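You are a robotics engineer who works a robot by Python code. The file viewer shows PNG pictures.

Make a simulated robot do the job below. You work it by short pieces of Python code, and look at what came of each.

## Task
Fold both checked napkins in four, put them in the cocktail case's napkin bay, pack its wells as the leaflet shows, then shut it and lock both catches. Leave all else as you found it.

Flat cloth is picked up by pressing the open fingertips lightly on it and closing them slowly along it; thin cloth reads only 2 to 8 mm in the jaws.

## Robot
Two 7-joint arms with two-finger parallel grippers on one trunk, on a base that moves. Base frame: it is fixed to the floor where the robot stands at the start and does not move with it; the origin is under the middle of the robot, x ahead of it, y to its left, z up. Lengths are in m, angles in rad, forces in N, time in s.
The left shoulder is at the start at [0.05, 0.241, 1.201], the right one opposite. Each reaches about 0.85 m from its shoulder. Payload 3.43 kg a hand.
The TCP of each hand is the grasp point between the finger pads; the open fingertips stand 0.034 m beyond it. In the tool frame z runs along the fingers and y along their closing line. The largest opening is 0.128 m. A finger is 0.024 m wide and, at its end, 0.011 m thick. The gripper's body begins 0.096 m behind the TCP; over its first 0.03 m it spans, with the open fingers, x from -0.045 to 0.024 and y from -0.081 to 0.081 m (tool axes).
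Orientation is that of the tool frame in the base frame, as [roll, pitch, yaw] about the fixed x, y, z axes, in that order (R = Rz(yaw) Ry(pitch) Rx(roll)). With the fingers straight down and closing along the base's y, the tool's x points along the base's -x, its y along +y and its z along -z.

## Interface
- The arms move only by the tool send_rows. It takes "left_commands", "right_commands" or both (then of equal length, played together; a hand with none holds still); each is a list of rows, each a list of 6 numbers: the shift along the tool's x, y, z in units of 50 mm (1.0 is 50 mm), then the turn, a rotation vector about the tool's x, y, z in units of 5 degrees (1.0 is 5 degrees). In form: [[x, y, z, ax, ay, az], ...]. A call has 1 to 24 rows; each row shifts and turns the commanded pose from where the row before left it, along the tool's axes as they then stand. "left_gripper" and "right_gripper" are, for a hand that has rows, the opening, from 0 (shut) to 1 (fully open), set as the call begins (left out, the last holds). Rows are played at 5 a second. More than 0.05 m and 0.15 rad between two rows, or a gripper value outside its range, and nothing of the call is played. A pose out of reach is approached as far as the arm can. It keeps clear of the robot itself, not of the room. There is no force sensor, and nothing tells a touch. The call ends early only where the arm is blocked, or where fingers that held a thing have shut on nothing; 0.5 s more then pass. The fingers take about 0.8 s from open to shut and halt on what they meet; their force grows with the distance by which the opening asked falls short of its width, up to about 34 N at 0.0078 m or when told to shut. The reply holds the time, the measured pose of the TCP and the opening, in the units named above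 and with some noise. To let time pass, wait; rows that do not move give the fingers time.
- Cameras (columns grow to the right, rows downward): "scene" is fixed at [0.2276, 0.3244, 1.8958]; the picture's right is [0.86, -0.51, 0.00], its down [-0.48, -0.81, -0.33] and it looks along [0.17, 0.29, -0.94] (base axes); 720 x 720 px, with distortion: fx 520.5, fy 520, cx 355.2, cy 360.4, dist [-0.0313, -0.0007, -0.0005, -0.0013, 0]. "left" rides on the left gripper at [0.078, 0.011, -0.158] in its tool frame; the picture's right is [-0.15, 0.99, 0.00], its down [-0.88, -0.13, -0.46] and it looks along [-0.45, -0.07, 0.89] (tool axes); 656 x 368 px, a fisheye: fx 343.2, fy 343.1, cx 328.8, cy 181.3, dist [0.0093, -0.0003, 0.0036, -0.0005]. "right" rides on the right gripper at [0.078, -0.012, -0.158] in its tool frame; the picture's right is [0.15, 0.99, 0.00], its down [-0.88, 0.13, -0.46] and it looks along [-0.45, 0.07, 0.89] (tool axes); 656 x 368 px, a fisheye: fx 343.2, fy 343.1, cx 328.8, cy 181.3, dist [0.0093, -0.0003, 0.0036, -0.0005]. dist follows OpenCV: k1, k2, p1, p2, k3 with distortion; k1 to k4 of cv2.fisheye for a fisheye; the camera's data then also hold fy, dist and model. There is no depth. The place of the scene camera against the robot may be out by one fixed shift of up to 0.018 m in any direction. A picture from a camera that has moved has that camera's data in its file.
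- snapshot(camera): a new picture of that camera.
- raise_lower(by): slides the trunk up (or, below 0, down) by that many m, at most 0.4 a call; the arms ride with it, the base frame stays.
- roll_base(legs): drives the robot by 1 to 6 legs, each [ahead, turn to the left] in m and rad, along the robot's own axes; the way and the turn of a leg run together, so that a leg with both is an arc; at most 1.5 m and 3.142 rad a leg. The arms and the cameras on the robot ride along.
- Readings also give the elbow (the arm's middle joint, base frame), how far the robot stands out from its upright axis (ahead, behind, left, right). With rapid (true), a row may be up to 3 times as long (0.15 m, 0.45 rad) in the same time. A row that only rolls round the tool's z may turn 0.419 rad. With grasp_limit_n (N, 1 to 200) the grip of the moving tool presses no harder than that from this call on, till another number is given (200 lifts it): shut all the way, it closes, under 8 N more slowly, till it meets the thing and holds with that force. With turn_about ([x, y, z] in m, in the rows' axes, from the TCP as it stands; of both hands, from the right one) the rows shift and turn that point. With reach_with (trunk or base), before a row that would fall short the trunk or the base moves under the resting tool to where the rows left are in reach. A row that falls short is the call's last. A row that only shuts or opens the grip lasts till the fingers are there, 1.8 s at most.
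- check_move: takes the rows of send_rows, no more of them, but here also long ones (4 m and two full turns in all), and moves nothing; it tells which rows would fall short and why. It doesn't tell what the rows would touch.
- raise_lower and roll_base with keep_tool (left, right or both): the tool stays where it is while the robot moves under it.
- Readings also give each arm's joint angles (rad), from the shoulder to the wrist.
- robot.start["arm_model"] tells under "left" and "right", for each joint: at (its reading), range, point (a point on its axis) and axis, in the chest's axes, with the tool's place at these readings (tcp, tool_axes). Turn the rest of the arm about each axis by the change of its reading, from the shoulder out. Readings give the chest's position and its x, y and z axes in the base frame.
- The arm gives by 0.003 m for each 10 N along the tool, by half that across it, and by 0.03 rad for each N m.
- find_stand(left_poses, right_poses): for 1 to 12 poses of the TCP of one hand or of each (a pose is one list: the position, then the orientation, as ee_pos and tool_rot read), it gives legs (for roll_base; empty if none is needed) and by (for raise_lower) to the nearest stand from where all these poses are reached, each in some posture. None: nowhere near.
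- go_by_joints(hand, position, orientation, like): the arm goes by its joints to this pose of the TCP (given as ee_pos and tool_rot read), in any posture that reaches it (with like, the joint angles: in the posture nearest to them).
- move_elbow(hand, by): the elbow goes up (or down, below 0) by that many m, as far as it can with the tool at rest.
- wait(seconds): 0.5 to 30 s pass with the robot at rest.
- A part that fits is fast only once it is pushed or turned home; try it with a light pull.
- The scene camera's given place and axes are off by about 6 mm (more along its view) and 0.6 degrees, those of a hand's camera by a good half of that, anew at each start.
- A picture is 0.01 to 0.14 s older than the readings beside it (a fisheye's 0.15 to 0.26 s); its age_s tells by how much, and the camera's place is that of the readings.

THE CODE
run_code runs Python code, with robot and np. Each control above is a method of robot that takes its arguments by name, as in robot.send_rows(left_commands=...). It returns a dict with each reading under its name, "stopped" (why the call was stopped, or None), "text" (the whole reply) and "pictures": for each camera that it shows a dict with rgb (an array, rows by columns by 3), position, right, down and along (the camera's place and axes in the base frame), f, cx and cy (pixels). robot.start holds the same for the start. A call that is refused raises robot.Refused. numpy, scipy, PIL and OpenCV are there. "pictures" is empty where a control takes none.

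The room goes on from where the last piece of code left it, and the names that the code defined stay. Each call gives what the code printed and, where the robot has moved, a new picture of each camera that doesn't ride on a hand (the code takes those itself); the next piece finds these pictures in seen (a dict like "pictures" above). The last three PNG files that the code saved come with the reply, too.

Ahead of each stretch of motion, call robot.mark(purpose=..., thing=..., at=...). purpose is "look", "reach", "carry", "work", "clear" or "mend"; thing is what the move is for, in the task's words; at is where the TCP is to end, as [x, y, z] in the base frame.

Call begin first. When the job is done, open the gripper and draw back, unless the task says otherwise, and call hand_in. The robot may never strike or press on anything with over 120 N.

Request:
begin()

```text
The code runs in /workdir/runs/start0.
time_s: 0.0
left_ee_pos: [0.3032, 0.3194, 1.0295]
left_tool_rot: [3.141, -0.002, -3.142]
left_grip_width: 0.1279
left_joint angles: [-0.182, 1.962, 0.293, 2.346, -1.225, 1.372, -2.307]
left_elbow: [0.091, 0.526, 1.319]
right_ee_pos: [0.3718, 0.0318, 1.012]
right_tool_rot: [3.14, 0.002, 3.138]
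right_grip_width: 0.1279
right_joint angles: [1.539, 0.138, -1.389, 1.738, -1.574, 1.751, -1.539]
right_elbow: [0.36, -0.264, 1.194]
trunk travel left (down, up): [-0.372, 0.029]
robot x, y, heading: [-0.0022, 0.003, -0.002]
stands out: [0.42, 0.28, 0.6, 0.32]
chest position: [-0.0, -0.0, 1.2005]
chest axes: [[1.0, 0.0, 0.0], [0.0, 1.0, 0.0], [0.0, 0.0, 1.0]]
at 0 s; pictures: scene
```

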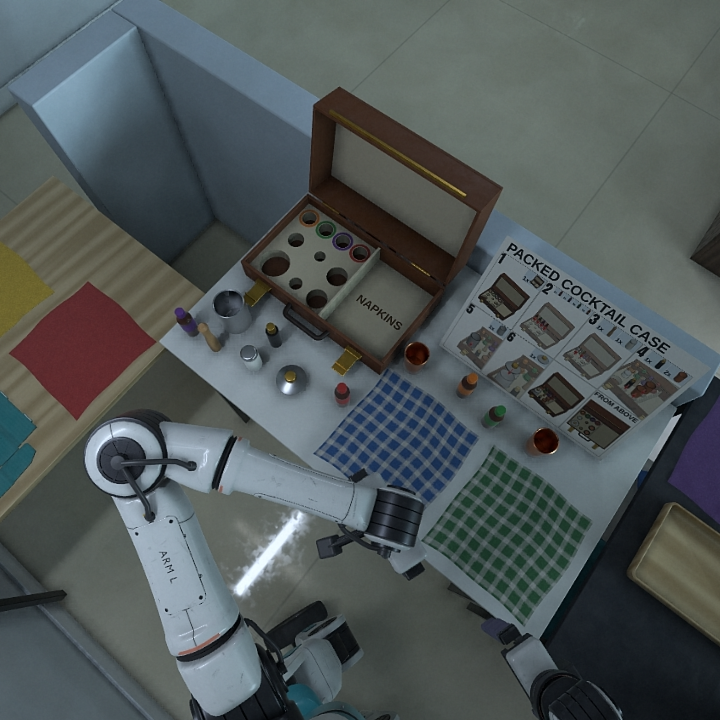

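```python
import numpy as np, cv2, os
from PIL import Image
print(robot.start.keys())
print({k:v for k,v in robot.start.items() if k not in ('pictures',)})
s=robot.snapshot(camera='scene')
print(s.keys())
P=s['pictures']['scene']
print({k:v for k,v in P.items() if k!='rgb'})
im=Image.fromarray(P['rgb'])
im.crop((430,220,720,480)).resize((1450,1300),Image.LANCZOS).save('leaf.png')
im.crop((150,70,520,440)).resize((1480,1480),Image.LANCZOS).save('case.png')
l=robot.snapshot(camera='left')['pictures']['left']; r=robot.snapshot(camera='right')['pictures']['right']
Image.fromarray(np.vstack([l['rgb'],r['rgb']])).resize((1312,1472),Image.LANCZOS).save('hands.png')
print({k:v for k,v in l.items() if k!='rgb'})
```

```text
dict_keys(['stopped', 'text', 'time_s', 'left_ee_pos', 'left_tool_rot', 'left_grip_width', 'left_joint angles', 'left_elbow', 'right_ee_pos', 'right_tool_rot', 'right_grip_width', 'right_joint angles', 'right_elbow', 'trunk travel left (down, up)', 'robot x, y, heading', 'stands out', 'chest position', 'chest axes', 'pictures', 'arm_model'])
{'stopped': None, 'text': 'time_s: 0.0\nleft_ee_pos: [0.3032, 0.3194, 1.0295]\nleft_tool_rot: [3.141, -0.002, -3.142]\nleft_grip_width: 0.1279\nleft_joint angles: [-0.182, 1.962, 0.293, 2.346, -1.225, 1.372, -2.307]\nleft_elbow: [0.091, 0.526, 1.319]\nright_ee_pos: [0.3718, 0.0318, 1.012]\nright_tool_rot: [3.14, 0.002, 3.138]\nright_grip_width: 0.1279\nright_joint angles: [1.539, 0.138, -1.389, 1.738, -1.574, 1.751, -1.539]\nright_elbow: [0.36, -0.264, 1.194]\ntrunk travel left (down, up): [-0.372, 0.029]\nrobot x, y, heading: [-0.0022, 0.003, -0.002]\nstands out: [0.42, 0.28, 0.6, 0.32]\nchest position: [-0.0, -0.0, 1.2005]\nchest axes: [[1.0, 0.0, 0.0], [0.0, 1.0, 0.0], [0.0, 0.0, 1.0]]', 'time_s': 0.0, 'left_ee_pos': [0.3032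, 0.3194, 1.0295], 'left_tool_rot': [3.141, -0.002, -3.142], 'left_grip_width': 0.1279, 'left_joint angles': [-0.182, 1.962, 0.293, 2.346, -1.225, 1.372, -2.307], 'left_elbow': [0.091, 0.526, 1.319], 'right_ee_pos': [0.3718, 0.0318, 1.012], 'right_tool_rot': [3.14, 0.002, 3.138], 'right_grip_width': 0.1279, 'right_joint angles': [1.539, 0.138, -1.389, 1.738, -1.574, 1.751, -1.539], 'right_elbow': [0.36, -0.264, 1.194], 'trunk travel left (down, up)': [-0.372, 0.029], 'robot x, y, heading': [-0.0022, 0.003, -0.002], 'stands out': [0.42, 0.28, 0.6, 0.32], 'chest position': [-0.0, -0.0, 1.2005], 'chest axes': [[1.0, 0.0, 0.0], [0.0, 1.0, 0.0], [0.0, 0.0, 1.0]], 'arm_model': {'left': {'at': [-0.18134, 1.9621, 0.29234, 2.3466, -1.22574, 1.37113, -2.30698], 'range': [[-1.15192, 2.96706], [-0.40143, 2.56563], [-2.56563, 2.56563], [0.03491, 2.51327], [-2.86234, 2.86234], [-2.00713, 2.00713], [-3.00197, 3.00197]], 'point': [[0.05, 0.1768, 0.0], [0.05, 0.2412, 0.0], [0.0564, 0.3271, 0.0349], [0.0911, 0.5255, 0.1181], [0.1692, 0.4675, 0.1056], [0.3035, 0.3194, 0.065], [0.3034, 0.3194, 0.01]], 'axis': [[0.0, -1.0, 0.0], [0.9836, 0.0, -0.1804], [-0.0688, -0.9244, -0.3752], [0.1238, 0.3652, -0.9226], [-0.6585, 0.7258, 0.199], [0.7405, 0.6721, -0.0011], [0.0013, 0.0002, 1.0]], 'slides': [False, False, False, False, False, False, False], 'tcp': [0.3032, 0.3194, -0.171], 'tool_axes': [[-1.0, -0.0008, 0.0013], [-0.0008, 1.0, -0.0002], [-0.0013, -0.0002, -1.0]]}, 'right': {'at': [1.53886, 0.13718, -1.38893, 1.73922, -1.57394, 1.75022, -1.54008], 'range': [[-1.15192, 2.96706], [-0.40143, 2.56563], [-2.56563, 2.56563], [0.03491, 2.51327], [-2.86234, 2.86234], [-2.00713, 2.00713], [-3.00197, 3.00197]], 'point': [[0.05, -0.1767, 0.0], [0.05, -0.2411, 0.0], [0.1421, -0.2539, -0.0029], [0.3597,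 -0.264, -0.0063], [0.3771, -0.1691, 0.0109], [0.3714, 0.0315, 0.0475], [0.3715, 0.0316, -0.0075]], 'axis': [[0.0, -1.0, 0.0], [-0.0319, 0.0, -0.9995], [0.9901, -0.1367, -0.0316], [0.0066, -0.1792, 0.9838], [-0.0277, 0.9834, 0.1793], [-0.9996, -0.0279, -0.0016], [0.0016, 0.0009, -1.0]], 'slides': [False, False, False, False, False, False, False], 'tcp': [0.3718, 0.0318, -0.1885], 'tool_axes': [[-1.0, 0.0028, -0.0016], [0.0028, 1.0, 0.0009], [0.0016, 0.0009, -1.0]]}}}
dict_keys(['stopped', 'text', 'taken', 'pictures'])
{'position': array([0.2276, 0.3244, 1.8958]), 'right': array([ 0.8612, -0.5083,  0.    ]), 'down': array([-0.4791, -0.8118, -0.3338]), 'along': array([ 0.1697,  0.2875, -0.9426]), 'f': 520.5, 'cx': 355.2, 'cy': 360.4, 'fy': 520.0, 'dist': array([-0.0313, -0.0007, -0.0005, -0.0013,  0.    ]), 'model': 'radial', 'age_s': 0.087}
{'position': array([0.2265, 0.3304, 1.1871]), 'right': array([1.459e-01, 9.893e-01, 8.000e-04]), 'down': array([ 0.8814, -0.1303,  0.454 ]), 'along': array([ 0.4493, -0.0656, -0.891 ]), 'f': 343.2, 'cx': 328.8, 'cy': 181.3, 'fy': 343.1, 'dist': array([ 0.0093, -0.0003,  0.0036, -0.0005]), 'model': 'fisheye', 'age_s': 0.205}
at 0 s; pictures: leaf.png, case.png, hands.png
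```

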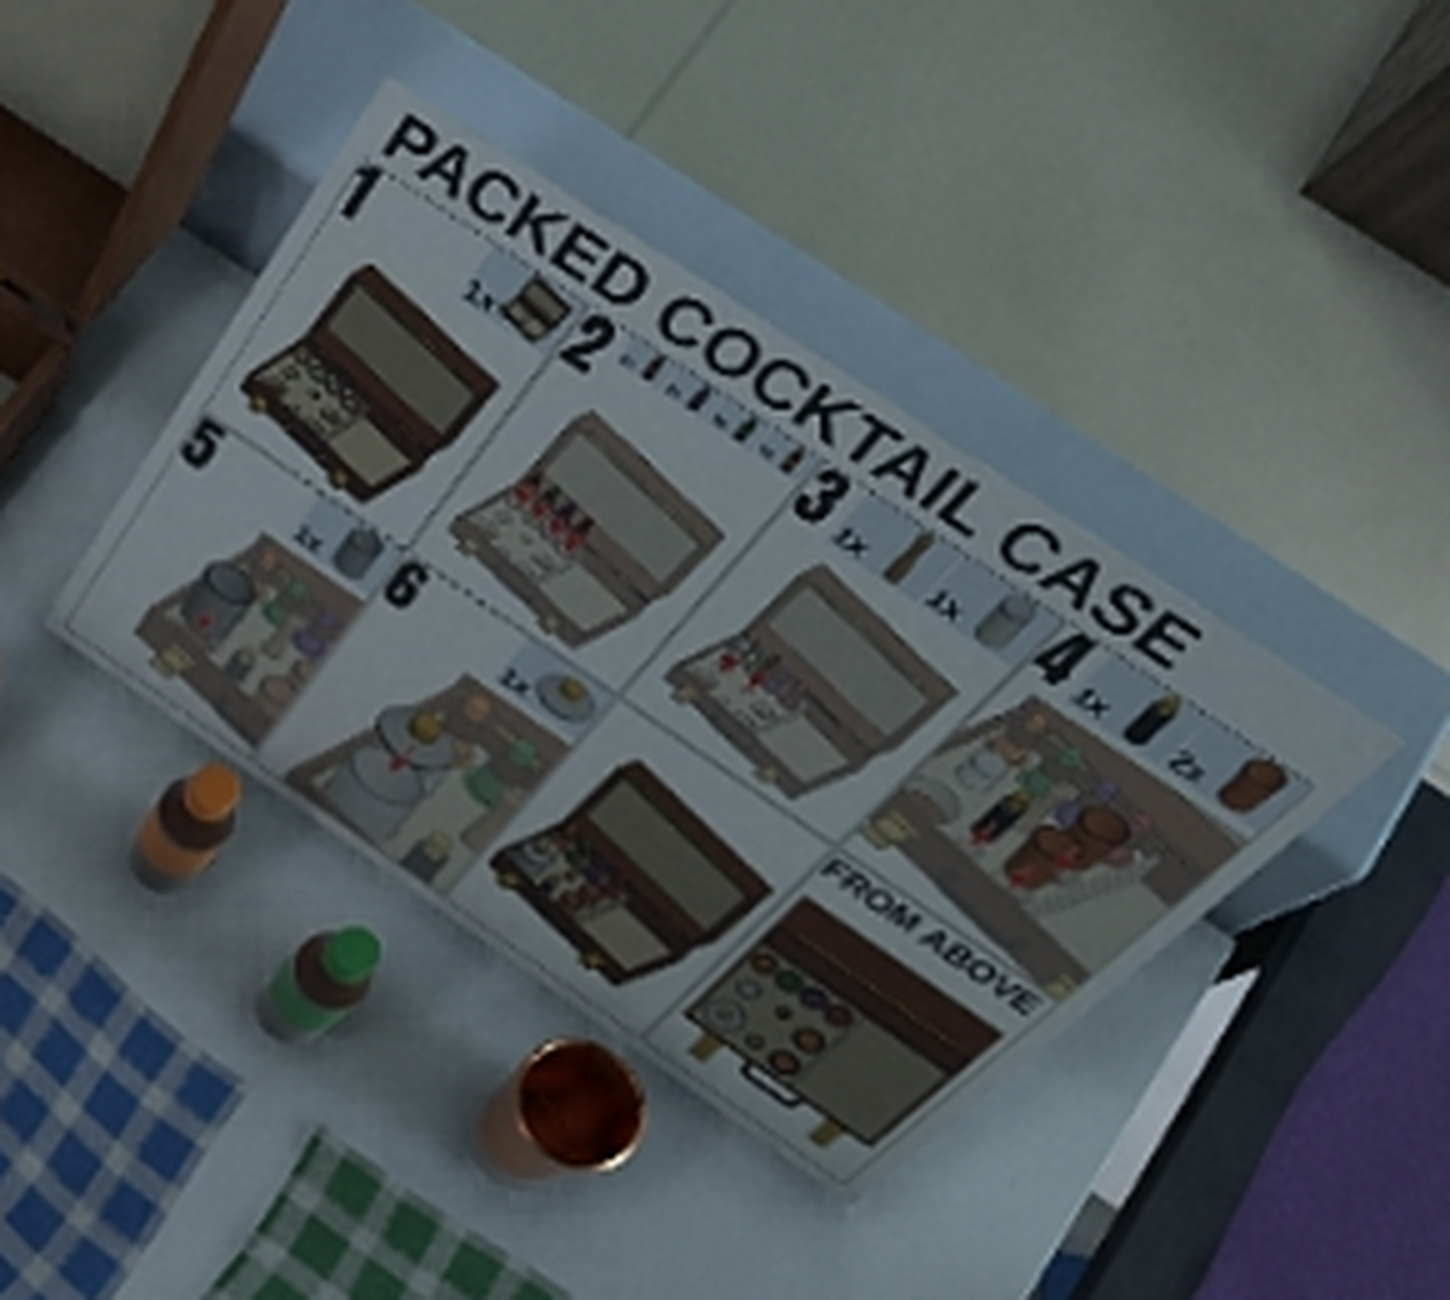

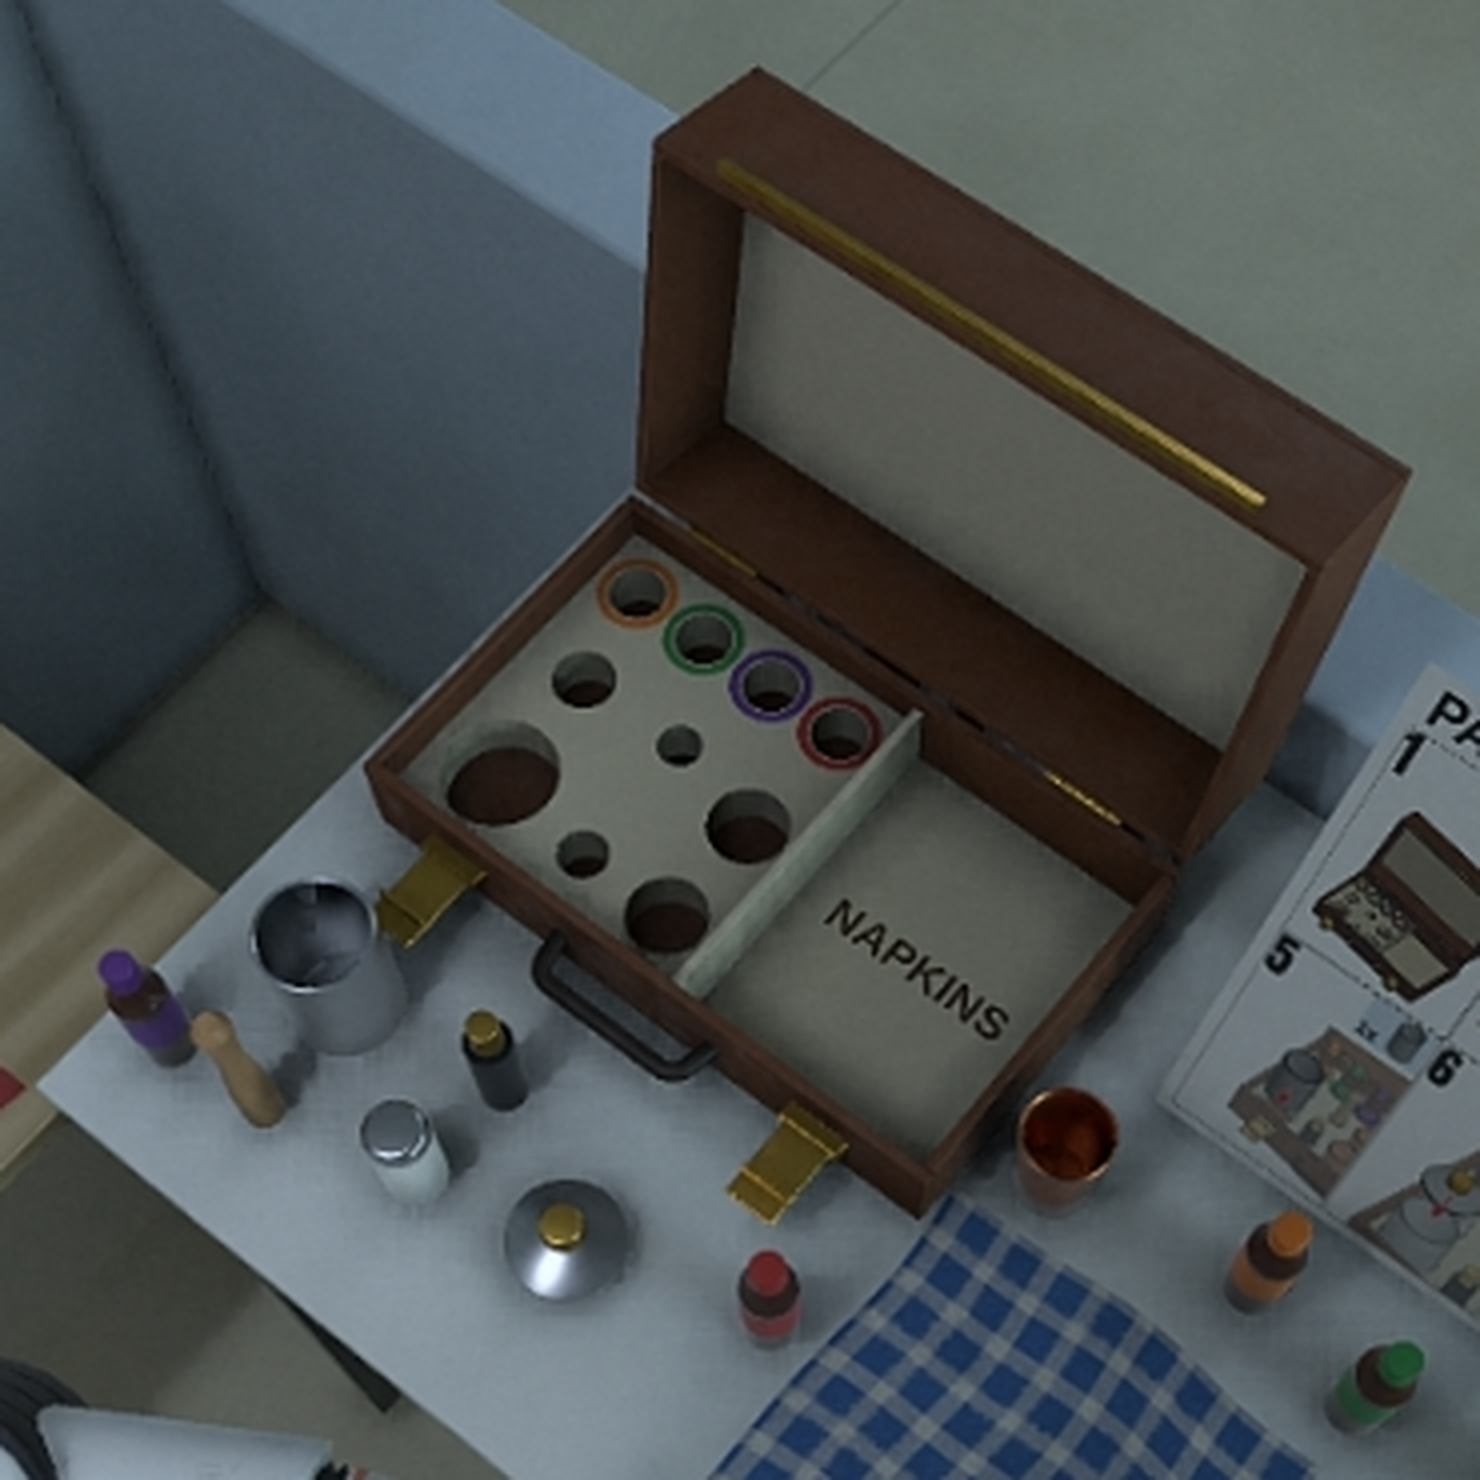

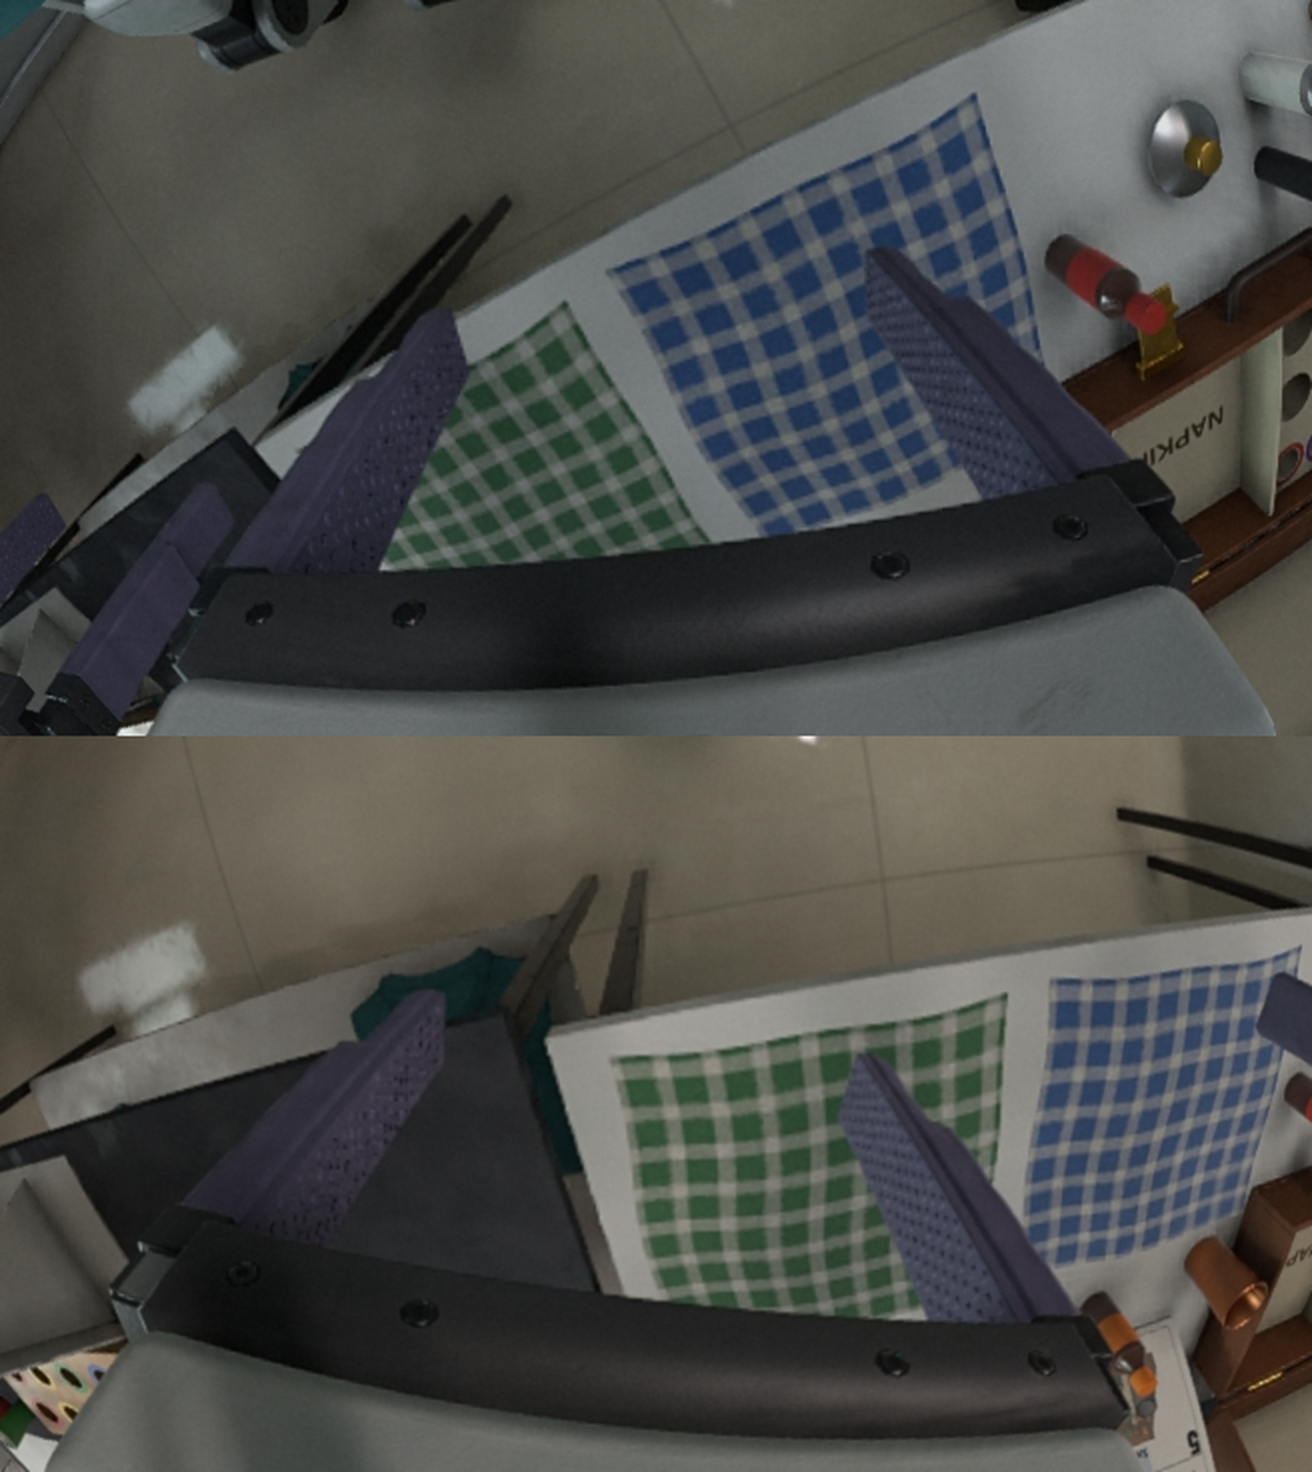

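```python
from scipy.spatial.transform import Rotation as Rot
from scipy.optimize import least_squares
np.set_printoptions(precision=4,suppress=True,linewidth=160)
def K(c): return np.array([[c['f'],0,c['cx']],[0,c.get('fy',c['f']),c['cy']],[0,0,1.]])
def Rm(c): return np.array([c['right'],c['down'],c['along']],float)
def ray(c,u,v):
    p=np.array([[[u,v]]],float)
    if c['model']=='fisheye':
        xd=(u-c['cx'])/c['f']; yd=(v-c['cy'])/c['fy']; rd=np.hypot(xd,yd); th=rd; k=c['dist']
        for _ in range(20): th=rd/(1+k[0]*th**2+k[1]*th**4+k[2]*th**6+k[3]*th**8)
        d=np.array([np.sin(th)*xd/max(rd,1e-9),np.sin(th)*yd/max(rd,1e-9),np.cos(th)])
    else:
        q=cv2.undistortPoints(p,K(c),np.array(c['dist'],float))[0,0]; d=np.array([q[0],q[1],1.])
    d=Rm(c).T@d
    return d/np.linalg.norm(d)
def proj(c,P):
    P=np.atleast_2d(np.array(P,float)); q=(P-c['position'])@Rm(c).T
    k=c['dist']
    if c['model']=='fisheye':
        r=np.hypot(q[:,0],q[:,1]); th=np.arctan2(r,q[:,2]); td=th*(1+k[0]*th**2+k[1]*th**4+k[2]*th**6+k[3]*th**8)
        x=td*q[:,0]/np.maximum(r,1e-9); y=td*q[:,1]/np.maximum(r,1e-9)
    else:
        a=q[:,0]/q[:,2]; b=q[:,1]/q[:,2]; r2=a*a+b*b; s=1+k[0]*r2+k[1]*r2**2+k[4]*r2**3
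        x=a*s+2*k[2]*a*b+k[3]*(r2+2*a*a); y=b*s+k[2]*(r2+2*b*b)+2*k[3]*a*b
    return np.stack([c['f']*x+c['cx'],c['fy']*y+c['cy']],1)
def onz(c,u,v,z):
    d=ray(c,u,v); return c['position']+d*(z-c['position'][2])/d[2]
def tri(obs):
    A=np.zeros((3,3)); b=np.zeros(3)
    for c,u,v in obs:
        d=ray(c,u,v); M=np.eye(3)-np.outer(d,d); A+=M; b+=M@c['position']
    p=np.linalg.solve(A,b)
    return p,[ (proj(c,p)[0]-[u,v]).round(1) for c,u,v in obs]
def snap(cam,n=4):
    ps=[robot.snapshot(camera=cam)['pictures'][cam] for _ in range(n)]
    c=dict(ps[-1]); c['rgb']=np.mean([p['rgb'].astype(float) for p in ps],0).clip(0,255).round().astype(np.uint8)
    for k in ('position','right','down','along'): c[k]=np.mean([p[k] for p in ps],0)
    return c
def crop(c,box,s,name,gain=1.0,marks=None,grid=10):
    x0,y0,x1,y1=box
    img=c['rgb'] if isinstance(c,dict) else c
    M=np.array([[s,0,-x0*s],[0,s,-y0*s]],float)
    o=cv2.warpAffine(img,M,(int((x1-x0)*s),int((y1-y0)*s)),flags=cv2.INTER_CUBIC)
    o=(255*((o/255.)*gain).clip(0,1)**0.85).astype(np.uint8).copy()
    if grid:
        for x in range(int(np.ceil(x0/grid)*grid),int(x1),grid):
            X=int((x-x0)*s); cv2.line(o,(X,0),(X,8),(255,255,0),1)
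            if x%(2*grid)==0: cv2.putText(o,str(x),(X-12,22),0,0.42,(255,255,0),1)
        for y in range(int(np.ceil(y0/grid)*grid),int(y1),grid):
            Y=int((y-y0)*s); cv2.line(o,(0,Y),(8,Y),(255,255,0),1)
            if y%(2*grid)==0: cv2.putText(o,str(y),(10,Y+4),0,0.42,(255,255,0),1)
    if marks is not None:
        for m in np.atleast_2d(marks):
            cv2.circle(o,(int(round((m[0]-x0)*s)),int(round((m[1]-y0)*s))),2,(255,0,255),-1)
    if name: Image.fromarray(o).save(name)
    return o
S0=snap('scene',10); L0=snap('left',6); R0=snap('right',6)
crop(S0,(300,350,620,650),4,'a.png',1.4)
crop(L0,(200,0,656,310),3,'b.png',1.3)
crop(R0,(200,60,656,368),3,'c.png',1.3)
```

```text
at 0 s; pictures: a.png, b.png, c.png
```

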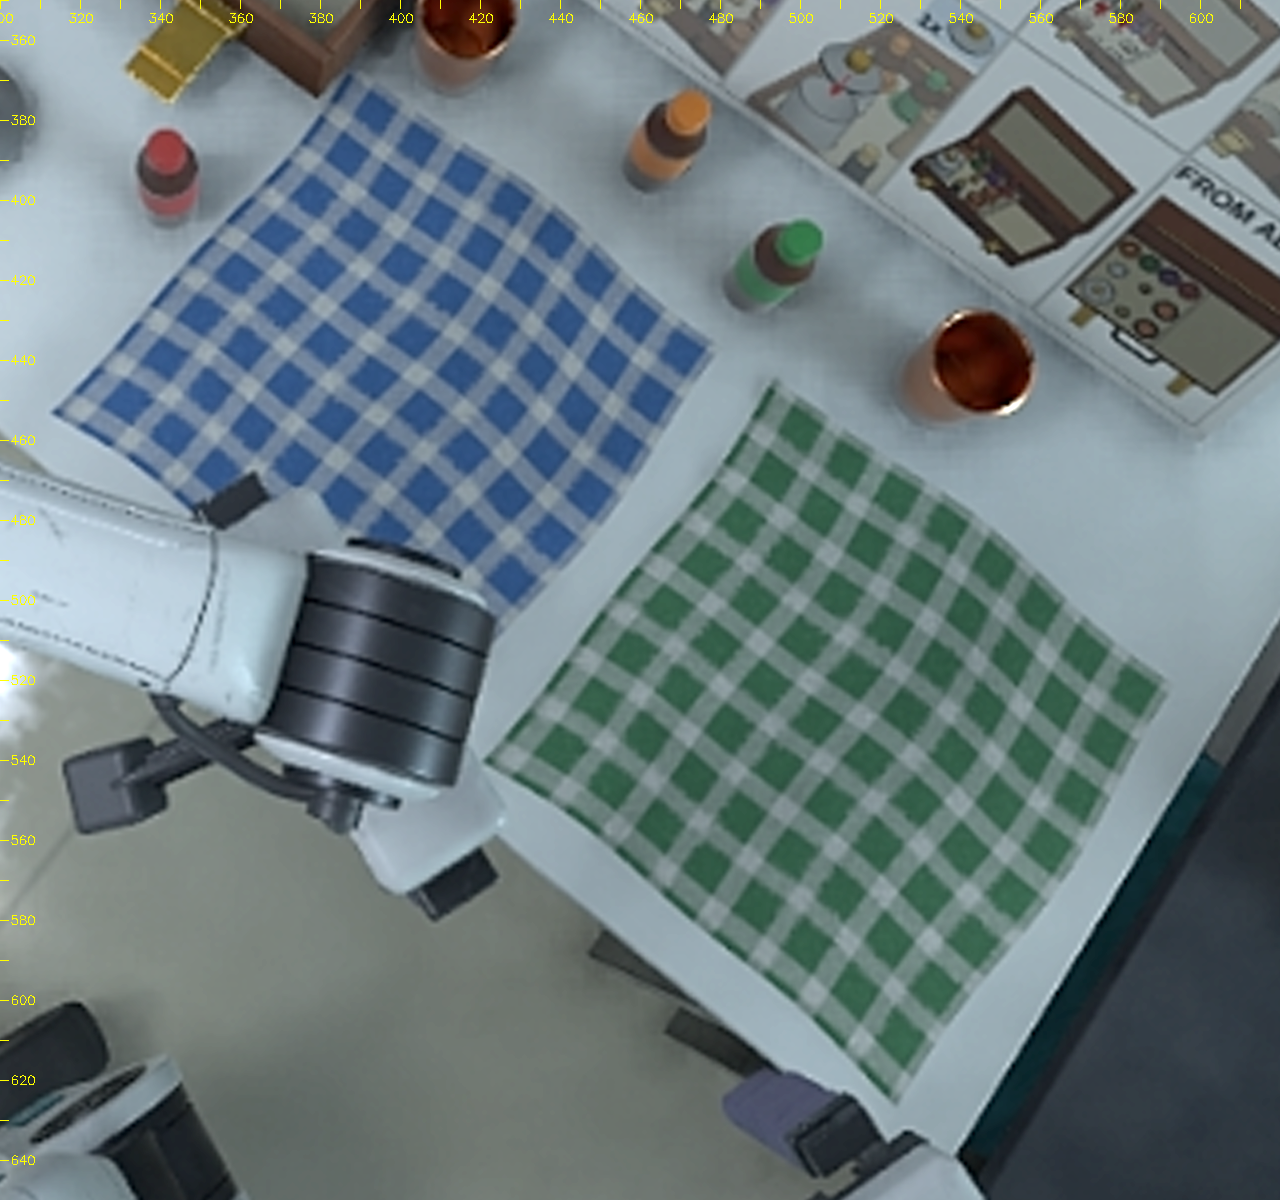

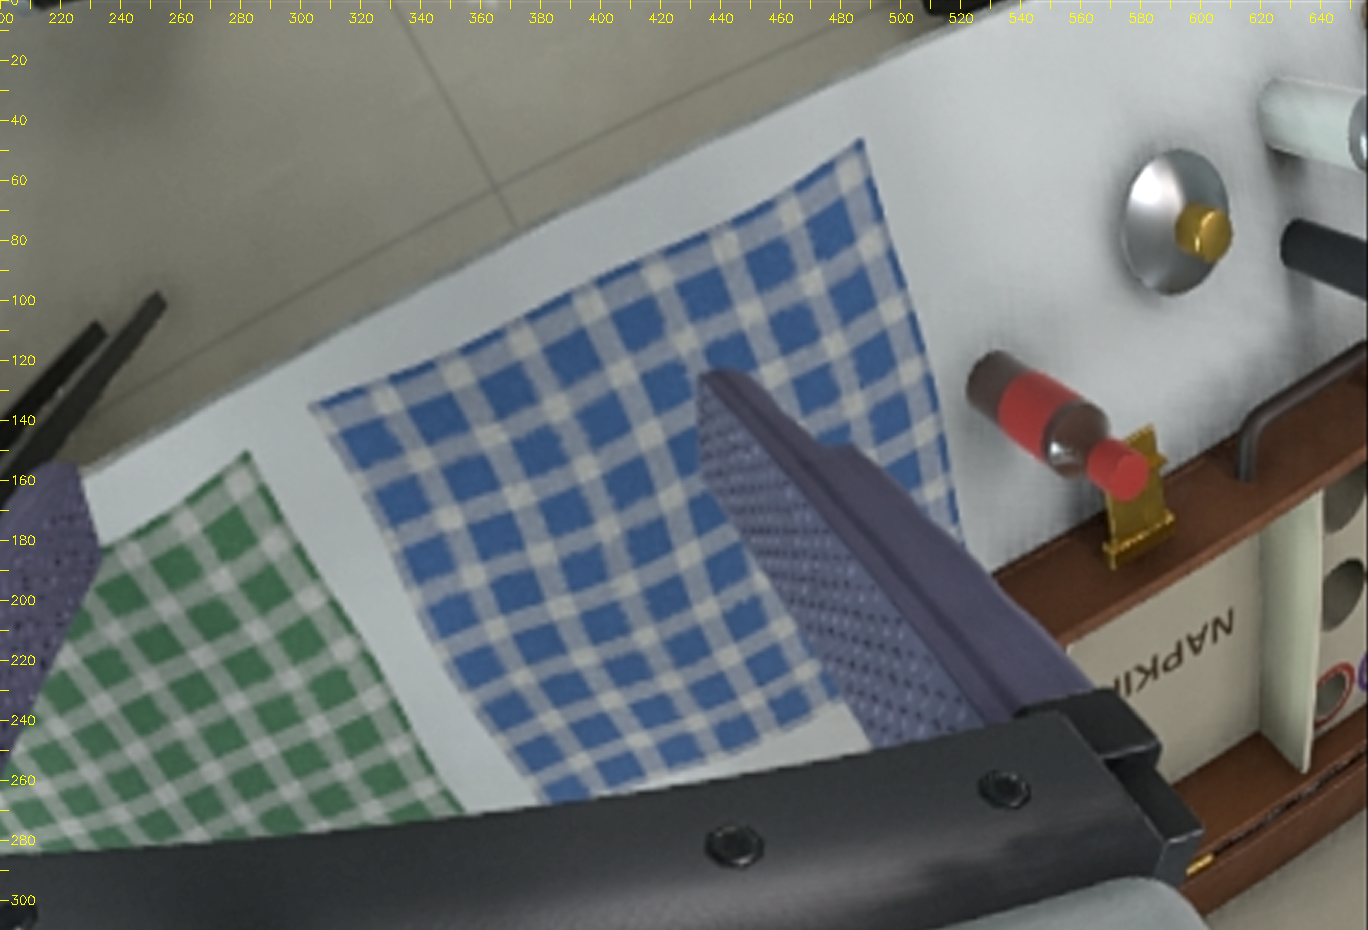

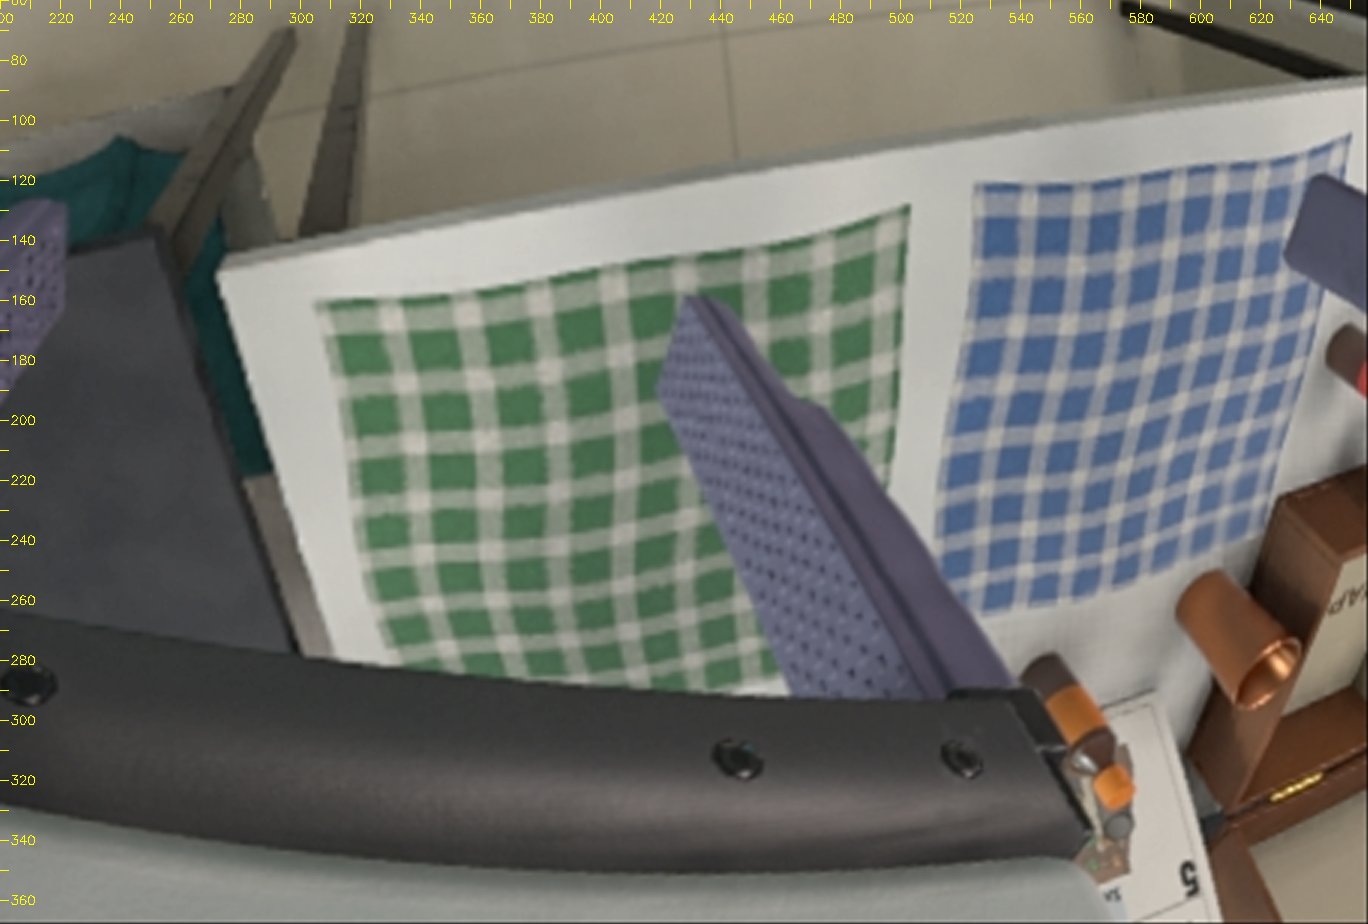

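```python
obs={'bNL':[(S0,313.2,452.8),(L0,487.5,46.2),(R0,650.3,104.3)],
'bNL_h':[(L0,487.5,46.2),(R0,650.3,104.3)],
'bNR':[(L0,302.3,135.3),(R0,524.7,121)],
'gNL':[(S0,421.3,540.7),(L0,282.5,150.3),(R0,503.3,128)],
'gNL_h':[(L0,282.5,150.3),(R0,503.3,128)],
'gNR':[(S0,524.5,626),(R0,304.7,160)],
'bFL':[(S0,388,368),(R0,621.5,237.5)],
'red':[(S0,342,387),(L0,576,158)],
'knob':[(S0,290.7,376),(L0,603,77)],
'orange':[(S0,472.5,377),(R0,572.5,323.5)],
'cup':[(S0,417,353),(R0,622,283.5)]}
for k,o in obs.items(): print(k,*tri(o))
crop(S0,(150,260,380,440),6,'a.png',1.4)
crop(S0,(230,180,460,390),6,'b.png',1.4)
crop(S0,(290,70,520,300),6,'c.png',1.4)
```

```text
bNL [0.2668 0.5234 0.7895] [array([10.3, -3.7]), array([ 4.3, -5.9]), array([ 1.9, -9.5])]
bNL_h [0.2778 0.5151 0.7965] [array([1. , 3.8]), array([ 0.2, -3. ])]
bNR [0.3613 0.2794 0.7951] [array([0.9, 2.7]), array([ 0. , -2.7])]
gNL [0.3647 0.2546 0.7998] [array([10.5, -2.2]), array([ 0.8, -5.4]), array([  6.8, -10. ])]
gNL_h [0.3769 0.2514 0.7944] [array([0.8, 2.5]), array([-0. , -2.6])]
gNR [0.4357 0.0249 0.8254] [array([8. , 2.3]), array([10.2, -8.6])]
bFL [0.5001 0.6015 0.7979] [array([ 9.2, -2.7]), array([  5.8, -10. ])]
red [0.3664 0.5823 0.9082] [array([7.4, 0.6]), array([  7.6, -10.8])]
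knob [0.2968 0.6876 0.822 ] [array([ 6.8, -1.6]), array([  3.1, -10.5])]
orange [0.6121 0.4694 0.895 ] [array([ 9.9, -0.7]), array([ 7.9, -9.4])]
cup [0.5531 0.5799 0.8668] [array([ 9.4, -2. ]), array([ 6.5, -9.5])]
at 0 s; pictures: a.png, b.png, c.png
```

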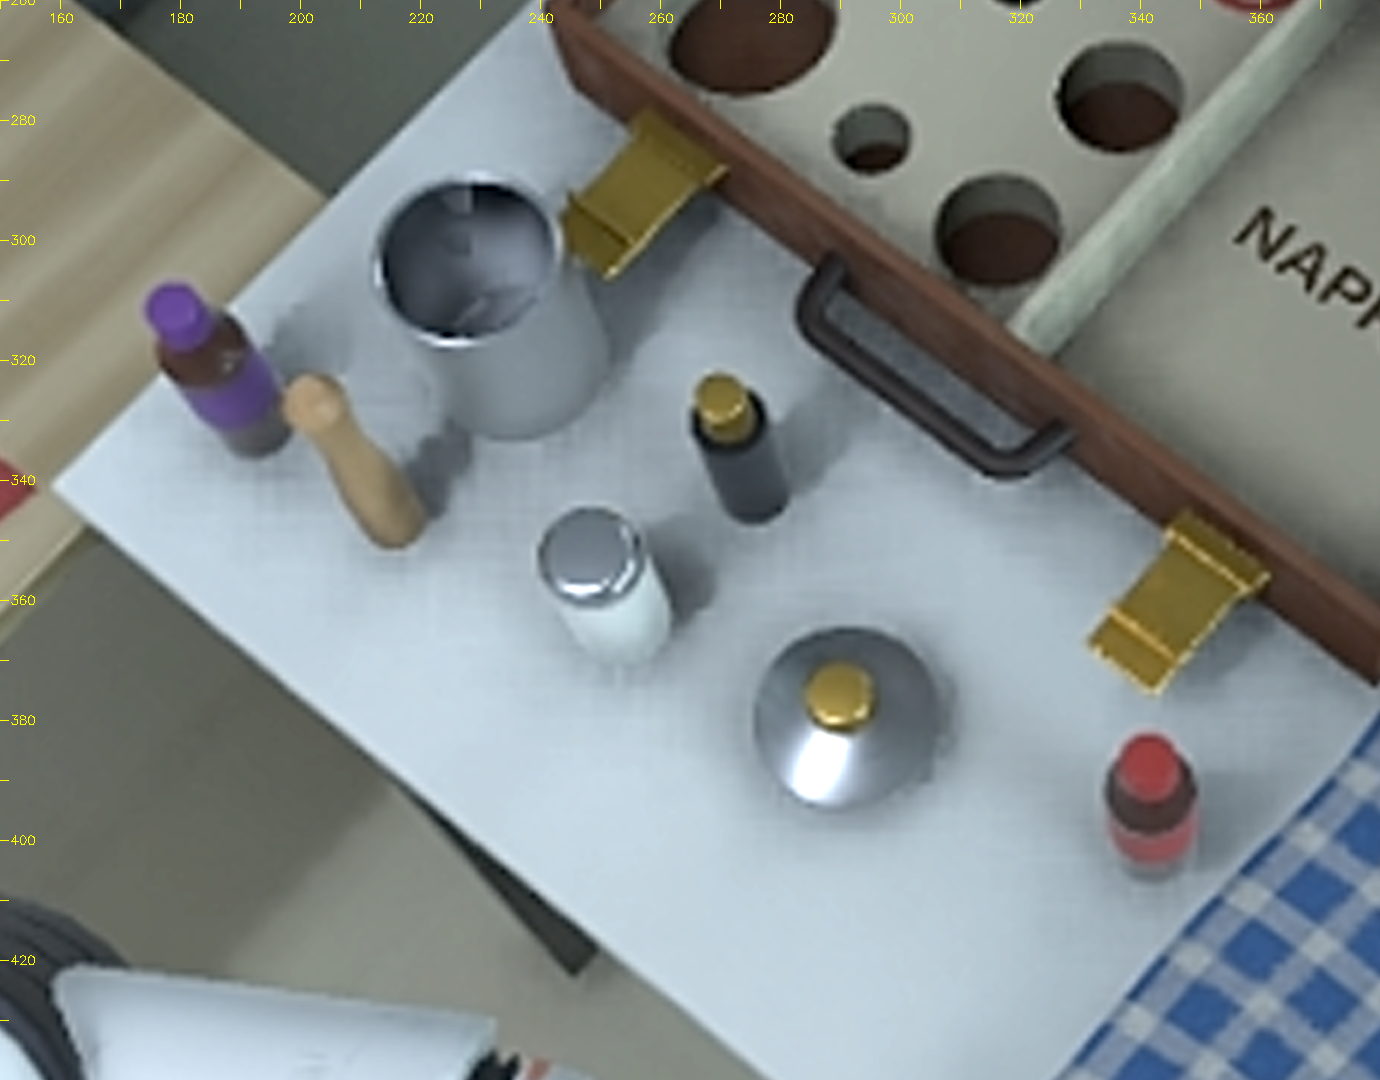

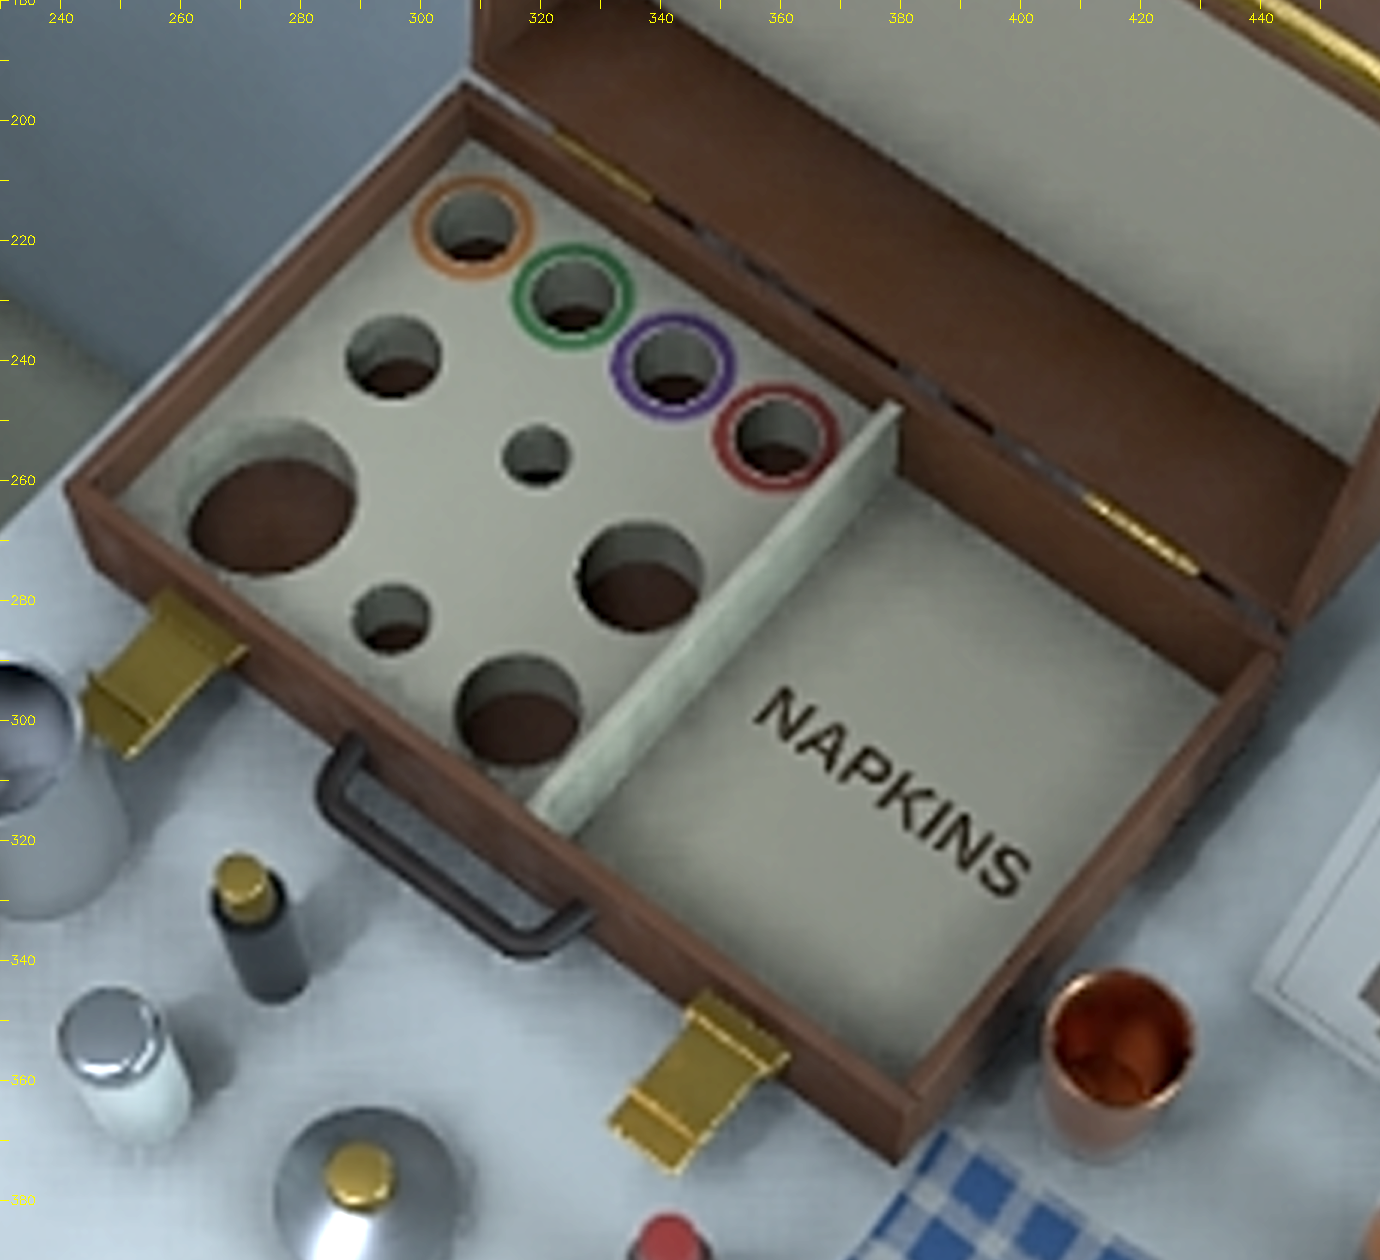

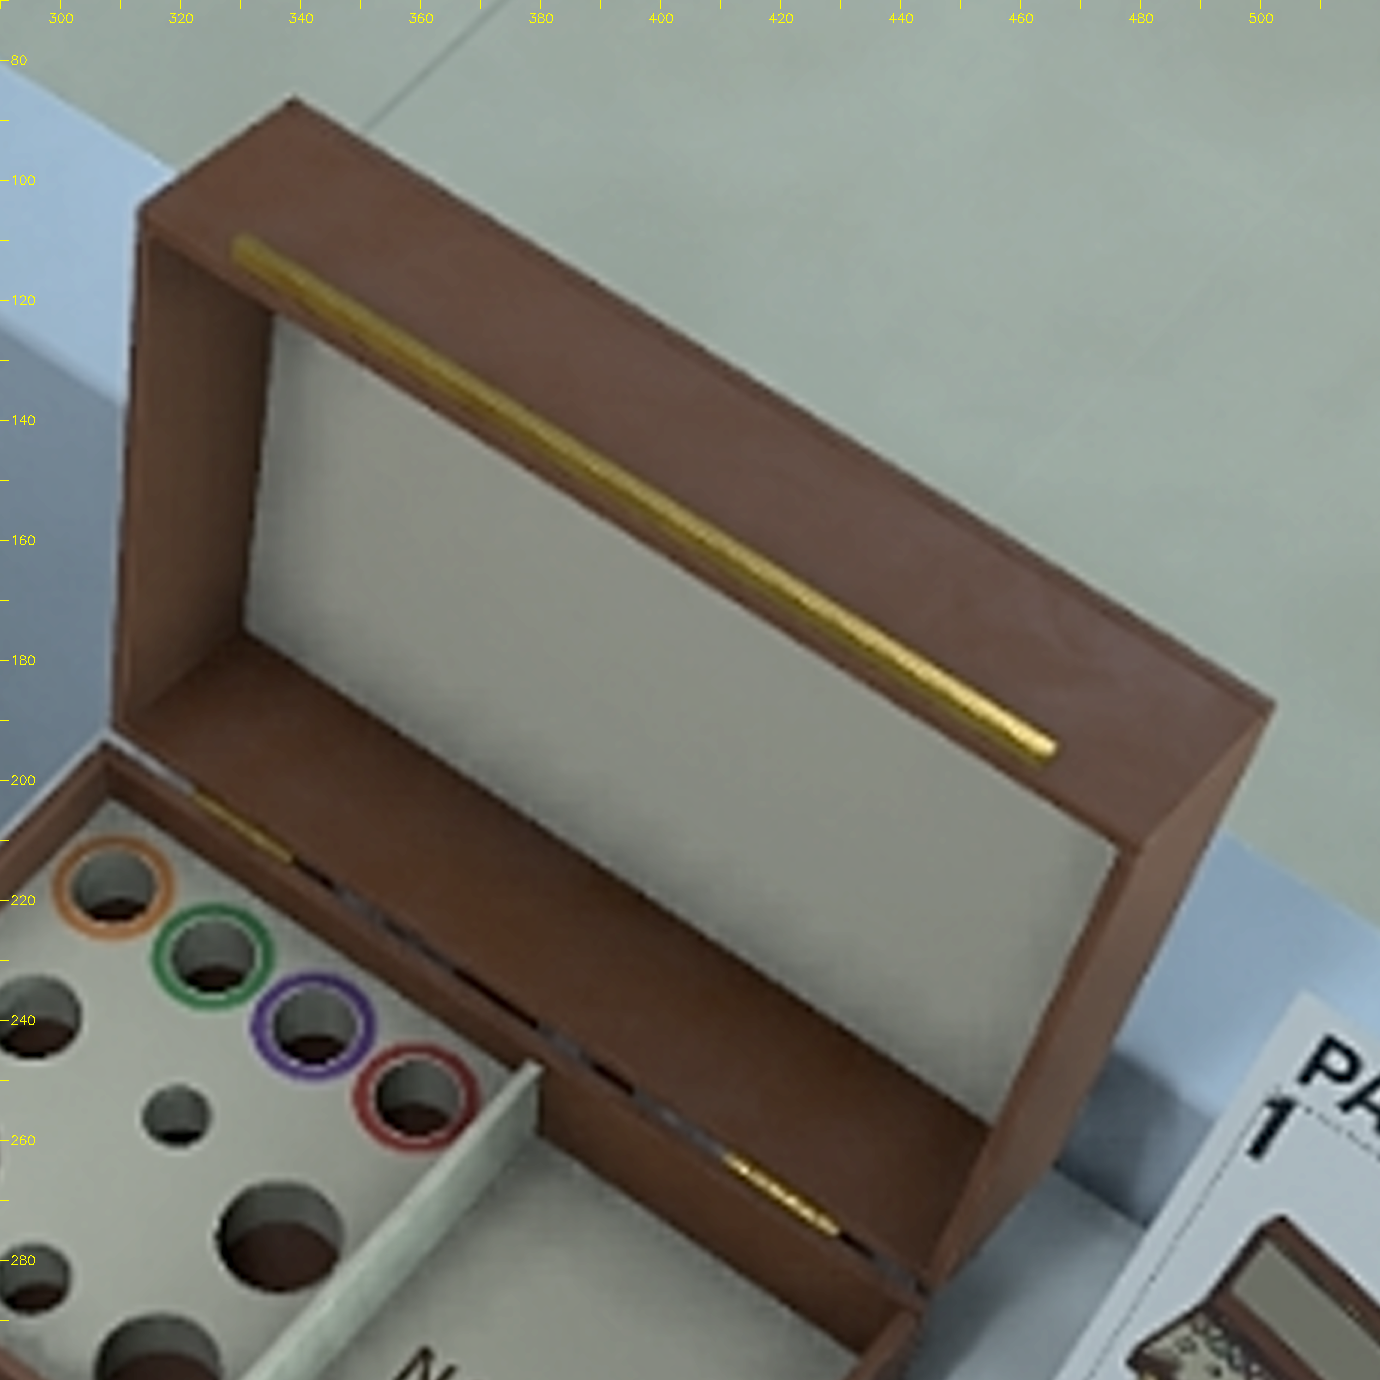

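```python
def ortho(c,z,xr,yr,res,name,gain=1.4,step=0.1,yaw=0.0,org=(0,0),marks=None):
    # picture up = +x (frame turned by yaw), left = +y
    H=int((xr[1]-xr[0])/res); W=int((yr[1]-yr[0])/res)
    X,Y=np.meshgrid(xr[1]-np.arange(H)*res,yr[1]-np.arange(W)*res,indexing='ij')
    cs,sn=np.cos(yaw),np.sin(yaw)
    Pw=np.stack([org[0]+cs*X-sn*Y,org[1]+sn*X+cs*Y,np.full_like(X,z)],-1).reshape(-1,3)
    uv=proj(c,Pw).reshape(H,W,2).astype(np.float32)
    o=cv2.remap(c['rgb'],uv[...,0],uv[...,1],cv2.INTER_CUBIC)
    o=(255*((o/255.)*gain).clip(0,1)**0.85).astype(np.uint8).copy()
    raw=o.copy()
    if step:
        for x in np.arange(np.ceil(xr[0]/step)*step,xr[1],step):
            r=int(round((xr[1]-x)/res)); cv2.putText(o,'%.2f'%x,(2,r+4),0,0.45,(255,255,0),1)
            for y in np.arange(np.ceil(yr[0]/step)*step,yr[1],step):
                cc=int(round((yr[1]-y)/res)); cv2.drawMarker(o,(cc,r),(255,255,0),cv2.MARKER_CROSS,6,1)
        for y in np.arange(np.ceil(yr[0]/step)*step,yr[1],step):
            cc=int(round((yr[1]-y)/res)); cv2.putText(o,'%.2f'%y,(cc-16,14),0,0.45,(255,255,0),1)
    if marks is not None:
        for m in np.atleast_2d(marks):
            cv2.circle(o,(int(round((yr[1]-m[1])/res)),int(round((xr[1]-m[0])/res))),3,(255,0,255),-1)
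    if name: Image.fromarray(o).save(name)
    return raw
ortho(S0,0.795,(-0.6,1.1),(-0.3,1.6),0.0014,'a.png');
ortho(S0,0.0,(-0.9,0.9),(-0.4,1.6),0.0016,'b.png');
crop(S0,(0,400,420,720),3,'c.png',1.5);
```

```text
at 0 s; pictures: a.png, b.png, c.png
```

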